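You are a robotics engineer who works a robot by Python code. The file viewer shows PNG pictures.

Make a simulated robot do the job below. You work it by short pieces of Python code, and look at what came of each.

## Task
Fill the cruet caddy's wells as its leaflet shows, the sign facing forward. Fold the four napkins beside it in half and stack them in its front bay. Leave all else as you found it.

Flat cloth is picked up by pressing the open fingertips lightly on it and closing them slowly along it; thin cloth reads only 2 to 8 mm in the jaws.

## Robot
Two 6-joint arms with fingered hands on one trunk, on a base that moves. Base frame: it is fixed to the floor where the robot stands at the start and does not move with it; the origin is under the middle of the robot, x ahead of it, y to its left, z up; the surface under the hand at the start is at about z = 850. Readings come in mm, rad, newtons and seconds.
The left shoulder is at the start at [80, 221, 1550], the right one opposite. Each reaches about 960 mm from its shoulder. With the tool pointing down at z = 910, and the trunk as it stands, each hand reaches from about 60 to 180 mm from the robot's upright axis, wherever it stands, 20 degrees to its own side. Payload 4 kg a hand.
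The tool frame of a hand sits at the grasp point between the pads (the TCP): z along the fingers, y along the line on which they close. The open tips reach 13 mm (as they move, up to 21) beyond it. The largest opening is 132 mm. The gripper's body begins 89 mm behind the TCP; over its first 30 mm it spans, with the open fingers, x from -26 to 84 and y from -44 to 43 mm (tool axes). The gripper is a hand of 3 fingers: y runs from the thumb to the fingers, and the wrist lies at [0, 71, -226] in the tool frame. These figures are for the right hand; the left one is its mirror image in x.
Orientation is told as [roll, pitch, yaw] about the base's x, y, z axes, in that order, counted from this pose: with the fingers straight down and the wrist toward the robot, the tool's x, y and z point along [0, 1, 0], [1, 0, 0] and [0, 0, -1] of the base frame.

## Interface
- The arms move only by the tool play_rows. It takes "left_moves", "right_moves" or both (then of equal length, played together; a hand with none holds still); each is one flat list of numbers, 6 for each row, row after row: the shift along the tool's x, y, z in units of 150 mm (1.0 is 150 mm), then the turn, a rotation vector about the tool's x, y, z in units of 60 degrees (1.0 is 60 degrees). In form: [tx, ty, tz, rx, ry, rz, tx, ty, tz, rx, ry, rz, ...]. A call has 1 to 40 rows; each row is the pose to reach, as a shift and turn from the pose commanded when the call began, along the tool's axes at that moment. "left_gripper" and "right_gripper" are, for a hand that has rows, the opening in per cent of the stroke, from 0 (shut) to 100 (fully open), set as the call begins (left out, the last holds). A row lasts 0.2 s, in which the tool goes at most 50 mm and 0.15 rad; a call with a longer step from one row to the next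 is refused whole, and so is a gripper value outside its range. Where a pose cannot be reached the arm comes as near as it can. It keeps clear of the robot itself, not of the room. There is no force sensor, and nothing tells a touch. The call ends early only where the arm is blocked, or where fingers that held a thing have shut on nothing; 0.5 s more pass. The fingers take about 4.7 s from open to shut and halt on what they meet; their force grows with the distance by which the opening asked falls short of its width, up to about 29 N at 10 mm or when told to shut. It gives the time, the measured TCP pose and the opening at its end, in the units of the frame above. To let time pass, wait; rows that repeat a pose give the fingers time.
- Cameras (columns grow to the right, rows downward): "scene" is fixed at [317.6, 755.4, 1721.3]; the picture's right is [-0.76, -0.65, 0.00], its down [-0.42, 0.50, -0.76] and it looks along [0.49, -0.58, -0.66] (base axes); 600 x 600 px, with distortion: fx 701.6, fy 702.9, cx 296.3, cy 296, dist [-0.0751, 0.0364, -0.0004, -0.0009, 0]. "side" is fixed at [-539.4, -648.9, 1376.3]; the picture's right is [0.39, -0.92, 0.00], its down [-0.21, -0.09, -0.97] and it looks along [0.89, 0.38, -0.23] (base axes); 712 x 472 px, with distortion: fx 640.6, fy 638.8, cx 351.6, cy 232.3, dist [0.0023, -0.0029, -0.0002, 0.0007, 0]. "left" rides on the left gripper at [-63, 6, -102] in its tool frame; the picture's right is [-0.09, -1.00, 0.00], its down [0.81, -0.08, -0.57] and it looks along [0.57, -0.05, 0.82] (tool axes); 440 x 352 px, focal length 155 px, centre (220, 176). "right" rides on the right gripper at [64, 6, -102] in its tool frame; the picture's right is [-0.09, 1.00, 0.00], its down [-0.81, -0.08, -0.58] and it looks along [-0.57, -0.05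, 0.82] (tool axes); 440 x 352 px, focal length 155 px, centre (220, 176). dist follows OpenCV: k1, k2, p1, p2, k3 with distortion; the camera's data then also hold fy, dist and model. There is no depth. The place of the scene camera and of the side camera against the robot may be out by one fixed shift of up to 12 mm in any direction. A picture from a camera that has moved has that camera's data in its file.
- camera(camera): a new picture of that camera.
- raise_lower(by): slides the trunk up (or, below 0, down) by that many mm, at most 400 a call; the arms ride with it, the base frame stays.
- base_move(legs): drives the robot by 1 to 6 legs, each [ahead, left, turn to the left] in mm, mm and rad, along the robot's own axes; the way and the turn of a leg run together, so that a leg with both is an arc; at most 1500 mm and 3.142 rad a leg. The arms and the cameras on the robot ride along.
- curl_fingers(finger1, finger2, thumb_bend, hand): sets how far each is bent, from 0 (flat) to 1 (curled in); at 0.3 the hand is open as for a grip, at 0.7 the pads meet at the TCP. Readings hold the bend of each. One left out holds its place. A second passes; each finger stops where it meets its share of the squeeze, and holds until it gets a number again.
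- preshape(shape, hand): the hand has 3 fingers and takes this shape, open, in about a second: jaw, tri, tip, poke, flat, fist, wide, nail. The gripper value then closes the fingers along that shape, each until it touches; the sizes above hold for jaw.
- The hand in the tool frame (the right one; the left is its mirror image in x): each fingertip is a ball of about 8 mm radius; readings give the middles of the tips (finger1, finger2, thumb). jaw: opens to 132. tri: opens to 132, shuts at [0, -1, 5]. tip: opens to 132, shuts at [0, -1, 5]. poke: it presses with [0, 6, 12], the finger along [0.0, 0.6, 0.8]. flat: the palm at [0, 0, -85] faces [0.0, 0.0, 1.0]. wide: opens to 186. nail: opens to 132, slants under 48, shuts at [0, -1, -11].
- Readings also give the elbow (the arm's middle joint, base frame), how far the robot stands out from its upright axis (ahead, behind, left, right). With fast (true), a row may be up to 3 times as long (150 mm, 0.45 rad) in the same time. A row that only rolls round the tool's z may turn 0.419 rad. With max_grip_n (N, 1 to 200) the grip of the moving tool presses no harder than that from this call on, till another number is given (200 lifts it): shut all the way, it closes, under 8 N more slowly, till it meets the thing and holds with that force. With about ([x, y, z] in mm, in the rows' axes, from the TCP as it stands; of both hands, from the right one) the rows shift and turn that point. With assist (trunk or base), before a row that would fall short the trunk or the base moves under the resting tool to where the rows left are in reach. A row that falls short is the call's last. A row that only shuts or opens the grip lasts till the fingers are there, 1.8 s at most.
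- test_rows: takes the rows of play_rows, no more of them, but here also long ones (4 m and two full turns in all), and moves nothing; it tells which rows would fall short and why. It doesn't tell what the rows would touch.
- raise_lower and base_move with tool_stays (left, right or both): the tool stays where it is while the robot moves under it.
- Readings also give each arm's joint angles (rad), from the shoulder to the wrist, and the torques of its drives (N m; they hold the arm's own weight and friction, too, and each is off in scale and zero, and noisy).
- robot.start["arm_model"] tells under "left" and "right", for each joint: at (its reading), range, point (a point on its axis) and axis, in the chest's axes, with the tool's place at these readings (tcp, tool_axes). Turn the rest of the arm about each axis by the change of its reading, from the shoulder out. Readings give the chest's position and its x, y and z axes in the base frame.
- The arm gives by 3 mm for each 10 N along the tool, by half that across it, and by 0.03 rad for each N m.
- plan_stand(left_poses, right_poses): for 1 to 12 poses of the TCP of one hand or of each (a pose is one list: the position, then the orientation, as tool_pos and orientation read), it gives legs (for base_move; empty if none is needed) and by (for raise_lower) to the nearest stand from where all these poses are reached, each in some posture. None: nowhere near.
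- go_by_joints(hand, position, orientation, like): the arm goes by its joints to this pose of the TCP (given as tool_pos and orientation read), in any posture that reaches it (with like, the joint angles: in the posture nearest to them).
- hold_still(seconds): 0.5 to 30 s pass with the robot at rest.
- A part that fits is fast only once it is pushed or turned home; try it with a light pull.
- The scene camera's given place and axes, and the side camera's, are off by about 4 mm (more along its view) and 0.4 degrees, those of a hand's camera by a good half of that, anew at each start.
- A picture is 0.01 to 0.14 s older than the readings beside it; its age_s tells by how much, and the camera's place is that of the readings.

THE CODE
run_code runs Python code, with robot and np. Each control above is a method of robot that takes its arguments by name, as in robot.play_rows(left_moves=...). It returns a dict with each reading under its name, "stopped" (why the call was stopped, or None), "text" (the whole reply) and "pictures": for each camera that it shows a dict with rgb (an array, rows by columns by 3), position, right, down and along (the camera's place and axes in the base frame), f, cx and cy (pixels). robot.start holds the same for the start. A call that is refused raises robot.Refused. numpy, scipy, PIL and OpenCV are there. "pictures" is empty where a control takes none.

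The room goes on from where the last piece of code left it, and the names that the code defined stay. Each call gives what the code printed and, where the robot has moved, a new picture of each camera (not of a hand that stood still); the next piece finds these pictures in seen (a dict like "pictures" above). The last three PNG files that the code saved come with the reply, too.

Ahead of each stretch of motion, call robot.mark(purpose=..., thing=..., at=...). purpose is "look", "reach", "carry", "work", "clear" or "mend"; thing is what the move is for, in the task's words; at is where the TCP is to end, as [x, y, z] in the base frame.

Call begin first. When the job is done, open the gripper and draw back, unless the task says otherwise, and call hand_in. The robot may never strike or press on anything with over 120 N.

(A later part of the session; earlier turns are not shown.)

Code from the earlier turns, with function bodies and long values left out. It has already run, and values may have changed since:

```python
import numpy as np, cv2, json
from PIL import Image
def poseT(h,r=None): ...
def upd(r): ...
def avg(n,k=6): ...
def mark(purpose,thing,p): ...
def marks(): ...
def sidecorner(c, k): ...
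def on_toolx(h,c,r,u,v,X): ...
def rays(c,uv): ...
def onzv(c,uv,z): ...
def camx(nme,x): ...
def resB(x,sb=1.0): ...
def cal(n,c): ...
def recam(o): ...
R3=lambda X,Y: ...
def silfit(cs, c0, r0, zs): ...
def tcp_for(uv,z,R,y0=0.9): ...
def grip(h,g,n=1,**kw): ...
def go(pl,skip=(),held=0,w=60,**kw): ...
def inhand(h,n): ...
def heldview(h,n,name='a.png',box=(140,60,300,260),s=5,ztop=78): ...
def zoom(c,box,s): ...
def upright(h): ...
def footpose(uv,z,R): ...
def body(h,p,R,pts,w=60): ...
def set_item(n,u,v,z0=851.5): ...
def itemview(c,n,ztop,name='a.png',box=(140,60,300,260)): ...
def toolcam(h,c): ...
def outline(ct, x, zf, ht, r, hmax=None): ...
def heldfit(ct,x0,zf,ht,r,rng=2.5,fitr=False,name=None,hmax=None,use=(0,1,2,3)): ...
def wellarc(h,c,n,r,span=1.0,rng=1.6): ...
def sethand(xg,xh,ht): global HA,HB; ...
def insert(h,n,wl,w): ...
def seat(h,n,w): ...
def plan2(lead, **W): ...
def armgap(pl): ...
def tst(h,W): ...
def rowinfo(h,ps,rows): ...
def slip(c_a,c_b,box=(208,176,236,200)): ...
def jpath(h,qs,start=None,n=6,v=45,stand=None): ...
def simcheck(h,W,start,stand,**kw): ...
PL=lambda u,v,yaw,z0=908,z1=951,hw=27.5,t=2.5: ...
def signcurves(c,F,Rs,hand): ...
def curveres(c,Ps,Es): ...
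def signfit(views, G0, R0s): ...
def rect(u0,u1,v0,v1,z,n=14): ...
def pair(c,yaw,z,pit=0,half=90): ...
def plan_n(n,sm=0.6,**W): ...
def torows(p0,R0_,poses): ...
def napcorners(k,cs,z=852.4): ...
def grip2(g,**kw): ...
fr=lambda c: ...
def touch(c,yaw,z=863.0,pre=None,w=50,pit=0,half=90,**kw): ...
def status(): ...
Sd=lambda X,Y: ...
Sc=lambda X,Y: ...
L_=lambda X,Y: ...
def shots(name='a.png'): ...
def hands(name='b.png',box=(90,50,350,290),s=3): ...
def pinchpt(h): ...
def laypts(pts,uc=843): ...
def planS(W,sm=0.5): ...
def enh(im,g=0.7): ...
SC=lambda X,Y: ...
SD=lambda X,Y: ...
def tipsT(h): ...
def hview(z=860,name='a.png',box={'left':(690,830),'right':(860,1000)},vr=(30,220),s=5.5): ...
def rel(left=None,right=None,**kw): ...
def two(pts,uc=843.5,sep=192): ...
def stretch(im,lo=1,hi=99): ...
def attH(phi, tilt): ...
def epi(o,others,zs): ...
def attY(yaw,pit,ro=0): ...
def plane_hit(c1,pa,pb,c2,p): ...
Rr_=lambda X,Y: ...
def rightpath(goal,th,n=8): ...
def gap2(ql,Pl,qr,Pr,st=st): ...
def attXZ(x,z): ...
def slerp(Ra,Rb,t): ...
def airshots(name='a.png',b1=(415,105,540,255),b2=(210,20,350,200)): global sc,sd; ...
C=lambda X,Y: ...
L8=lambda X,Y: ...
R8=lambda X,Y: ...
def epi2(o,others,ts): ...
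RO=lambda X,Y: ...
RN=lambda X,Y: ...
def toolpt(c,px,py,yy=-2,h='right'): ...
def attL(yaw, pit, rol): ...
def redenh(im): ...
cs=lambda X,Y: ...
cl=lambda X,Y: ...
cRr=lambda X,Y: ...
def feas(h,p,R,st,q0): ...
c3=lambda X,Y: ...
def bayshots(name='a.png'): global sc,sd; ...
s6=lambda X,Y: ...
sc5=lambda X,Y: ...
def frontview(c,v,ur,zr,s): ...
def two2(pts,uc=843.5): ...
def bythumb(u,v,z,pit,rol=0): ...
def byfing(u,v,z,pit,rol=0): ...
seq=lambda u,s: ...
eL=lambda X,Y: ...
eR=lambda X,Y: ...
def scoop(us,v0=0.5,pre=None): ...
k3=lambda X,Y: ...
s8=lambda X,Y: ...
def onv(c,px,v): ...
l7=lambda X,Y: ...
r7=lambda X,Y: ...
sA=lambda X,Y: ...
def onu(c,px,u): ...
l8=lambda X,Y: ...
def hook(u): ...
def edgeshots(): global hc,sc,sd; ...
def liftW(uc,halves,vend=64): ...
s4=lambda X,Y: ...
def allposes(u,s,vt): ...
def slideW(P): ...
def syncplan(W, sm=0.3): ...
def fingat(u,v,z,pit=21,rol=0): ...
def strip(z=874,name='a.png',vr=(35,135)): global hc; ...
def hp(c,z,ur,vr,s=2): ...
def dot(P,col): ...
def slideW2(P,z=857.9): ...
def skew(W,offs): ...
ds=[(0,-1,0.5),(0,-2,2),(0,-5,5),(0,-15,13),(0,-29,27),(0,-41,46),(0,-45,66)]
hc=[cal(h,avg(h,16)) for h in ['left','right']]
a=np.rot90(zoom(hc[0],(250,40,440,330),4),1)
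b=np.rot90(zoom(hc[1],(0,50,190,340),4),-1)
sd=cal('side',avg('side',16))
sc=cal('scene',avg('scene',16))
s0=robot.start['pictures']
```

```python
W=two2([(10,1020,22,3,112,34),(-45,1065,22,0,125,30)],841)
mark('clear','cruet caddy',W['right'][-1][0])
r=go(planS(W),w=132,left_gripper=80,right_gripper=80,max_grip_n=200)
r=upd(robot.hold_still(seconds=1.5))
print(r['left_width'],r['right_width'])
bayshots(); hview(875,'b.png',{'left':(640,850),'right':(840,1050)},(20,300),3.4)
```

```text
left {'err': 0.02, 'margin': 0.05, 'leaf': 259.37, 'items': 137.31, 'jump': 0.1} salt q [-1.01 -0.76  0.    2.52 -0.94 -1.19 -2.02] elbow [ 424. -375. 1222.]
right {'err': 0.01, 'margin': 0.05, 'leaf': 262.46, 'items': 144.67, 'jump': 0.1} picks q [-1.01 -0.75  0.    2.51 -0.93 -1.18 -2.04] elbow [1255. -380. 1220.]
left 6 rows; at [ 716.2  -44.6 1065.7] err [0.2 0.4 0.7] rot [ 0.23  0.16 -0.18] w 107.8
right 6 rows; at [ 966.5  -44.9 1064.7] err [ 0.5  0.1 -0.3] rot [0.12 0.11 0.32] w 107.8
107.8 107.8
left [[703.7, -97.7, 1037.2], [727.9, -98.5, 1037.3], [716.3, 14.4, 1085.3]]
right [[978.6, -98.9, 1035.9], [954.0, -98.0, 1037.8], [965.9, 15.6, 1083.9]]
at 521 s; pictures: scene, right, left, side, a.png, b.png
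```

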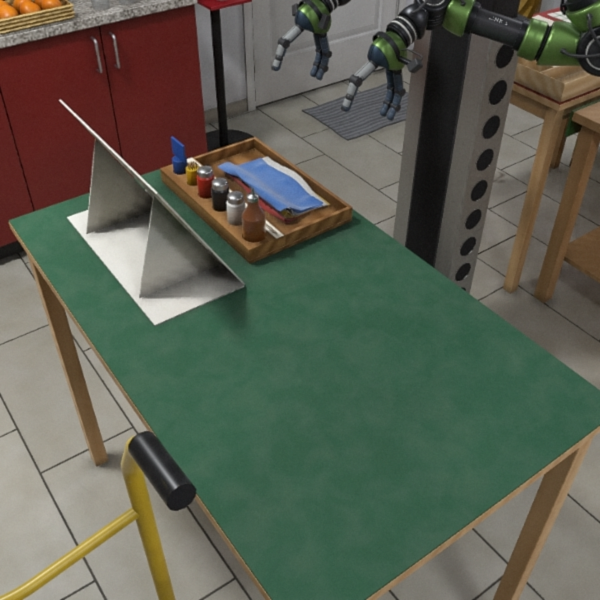

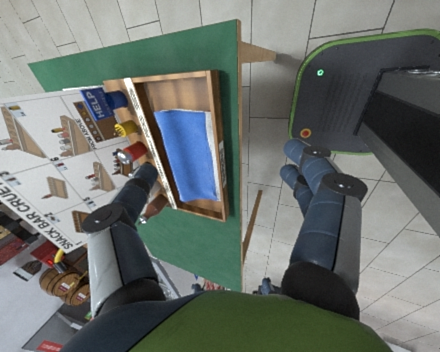

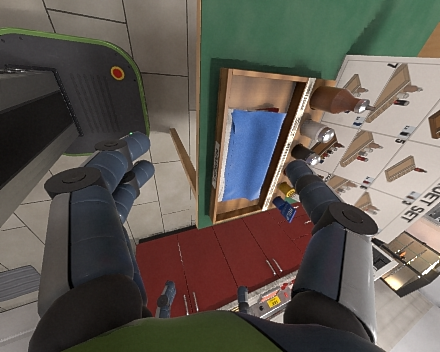

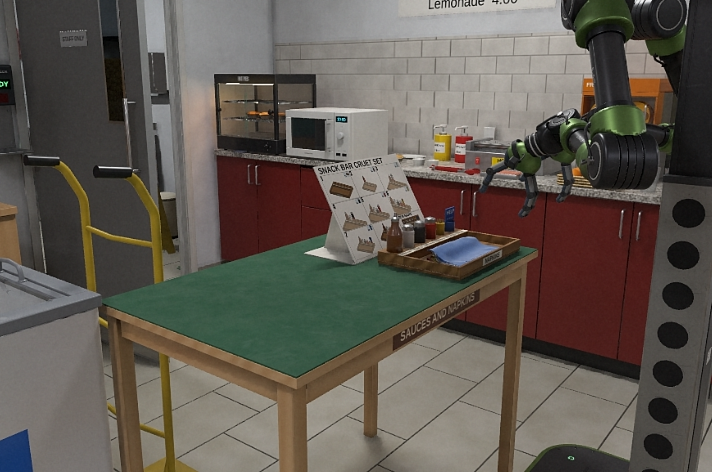

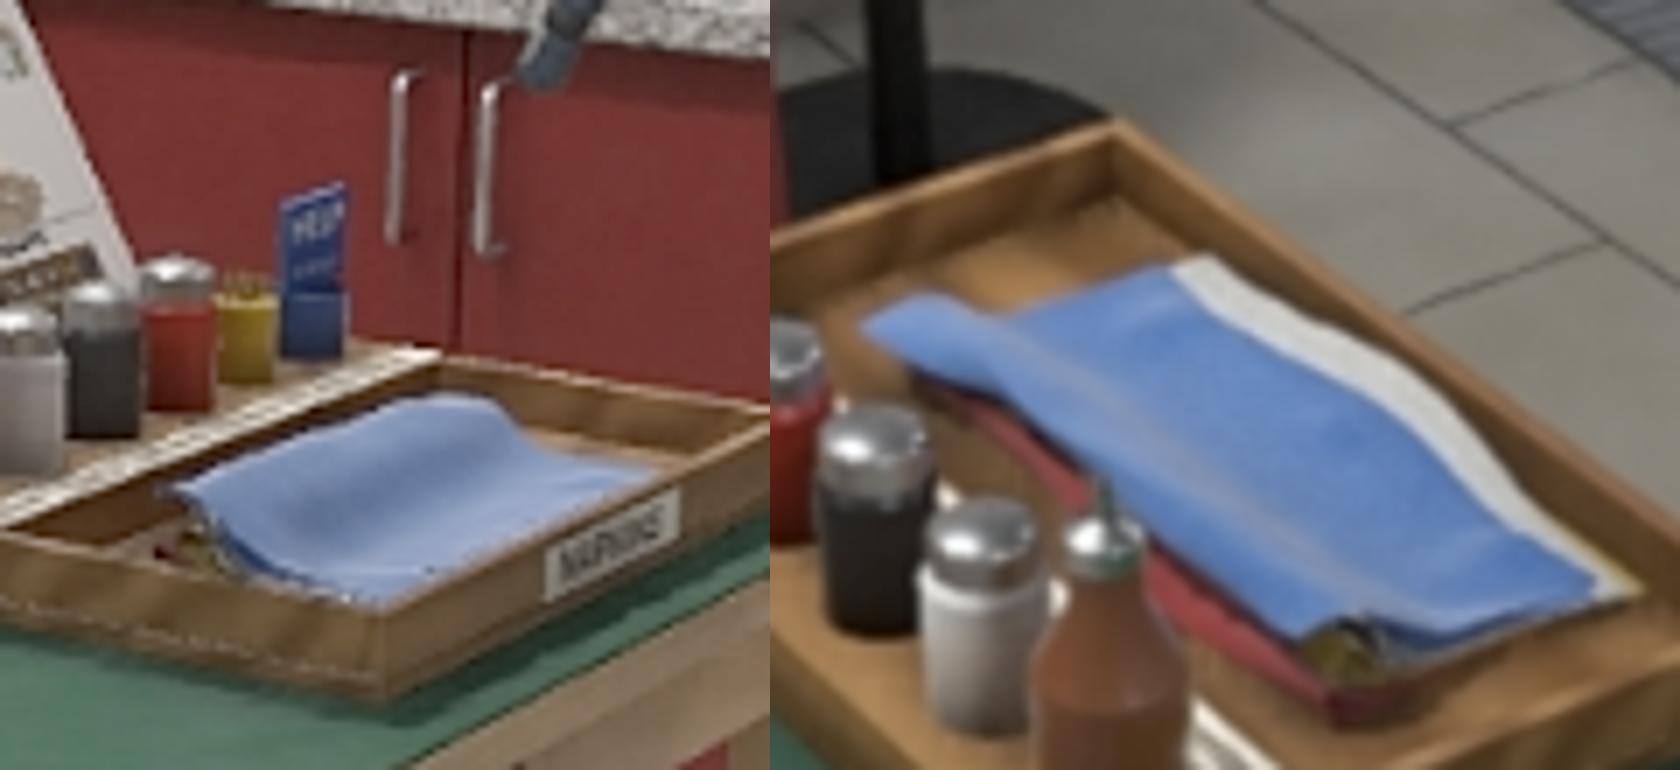

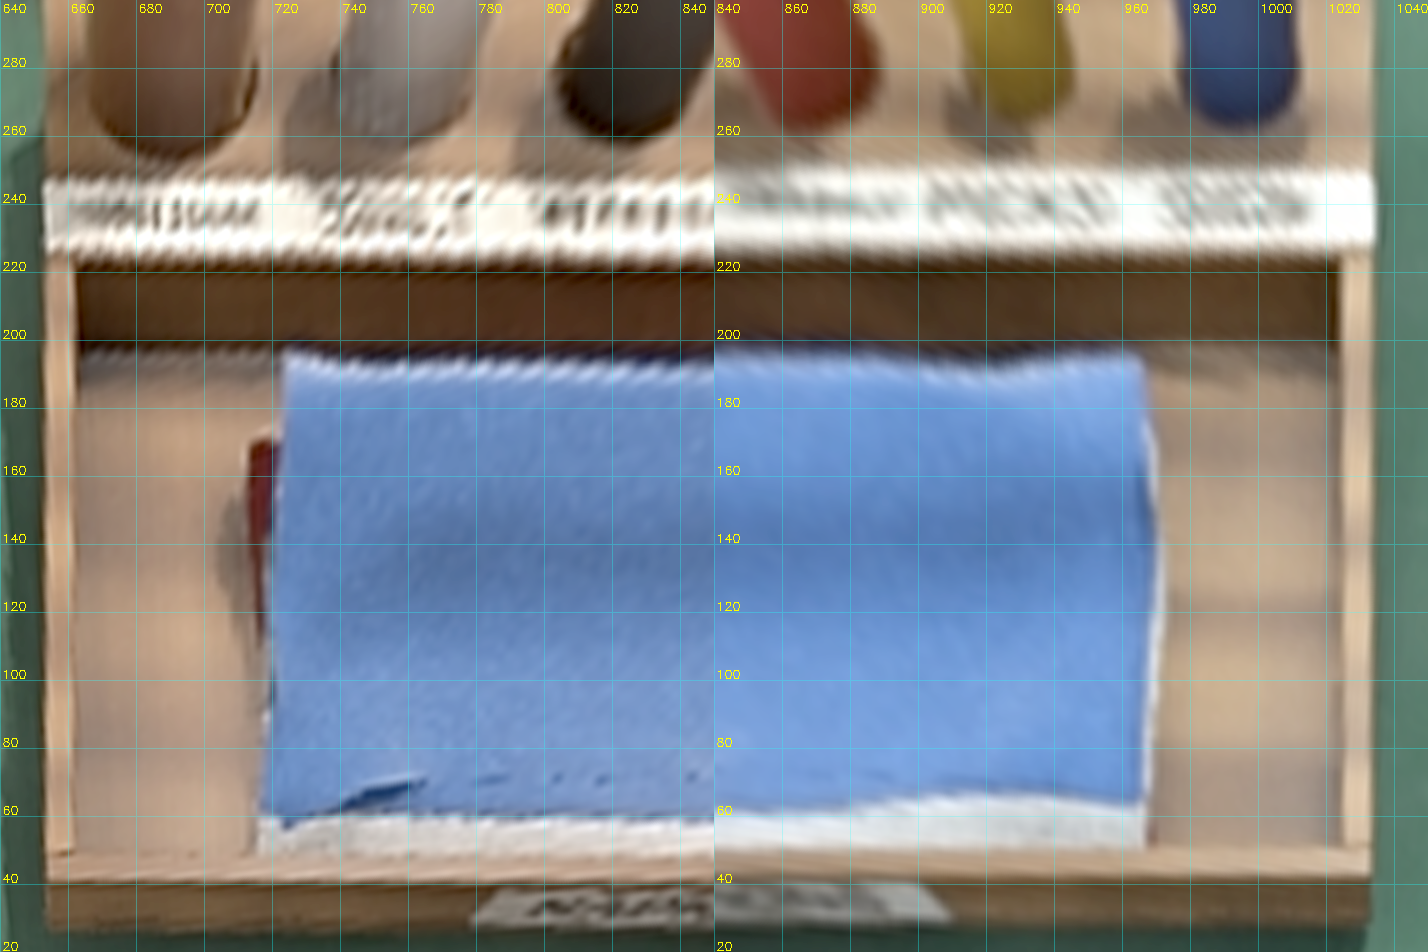

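Request:
hand_in()

```text
Handed in.
```

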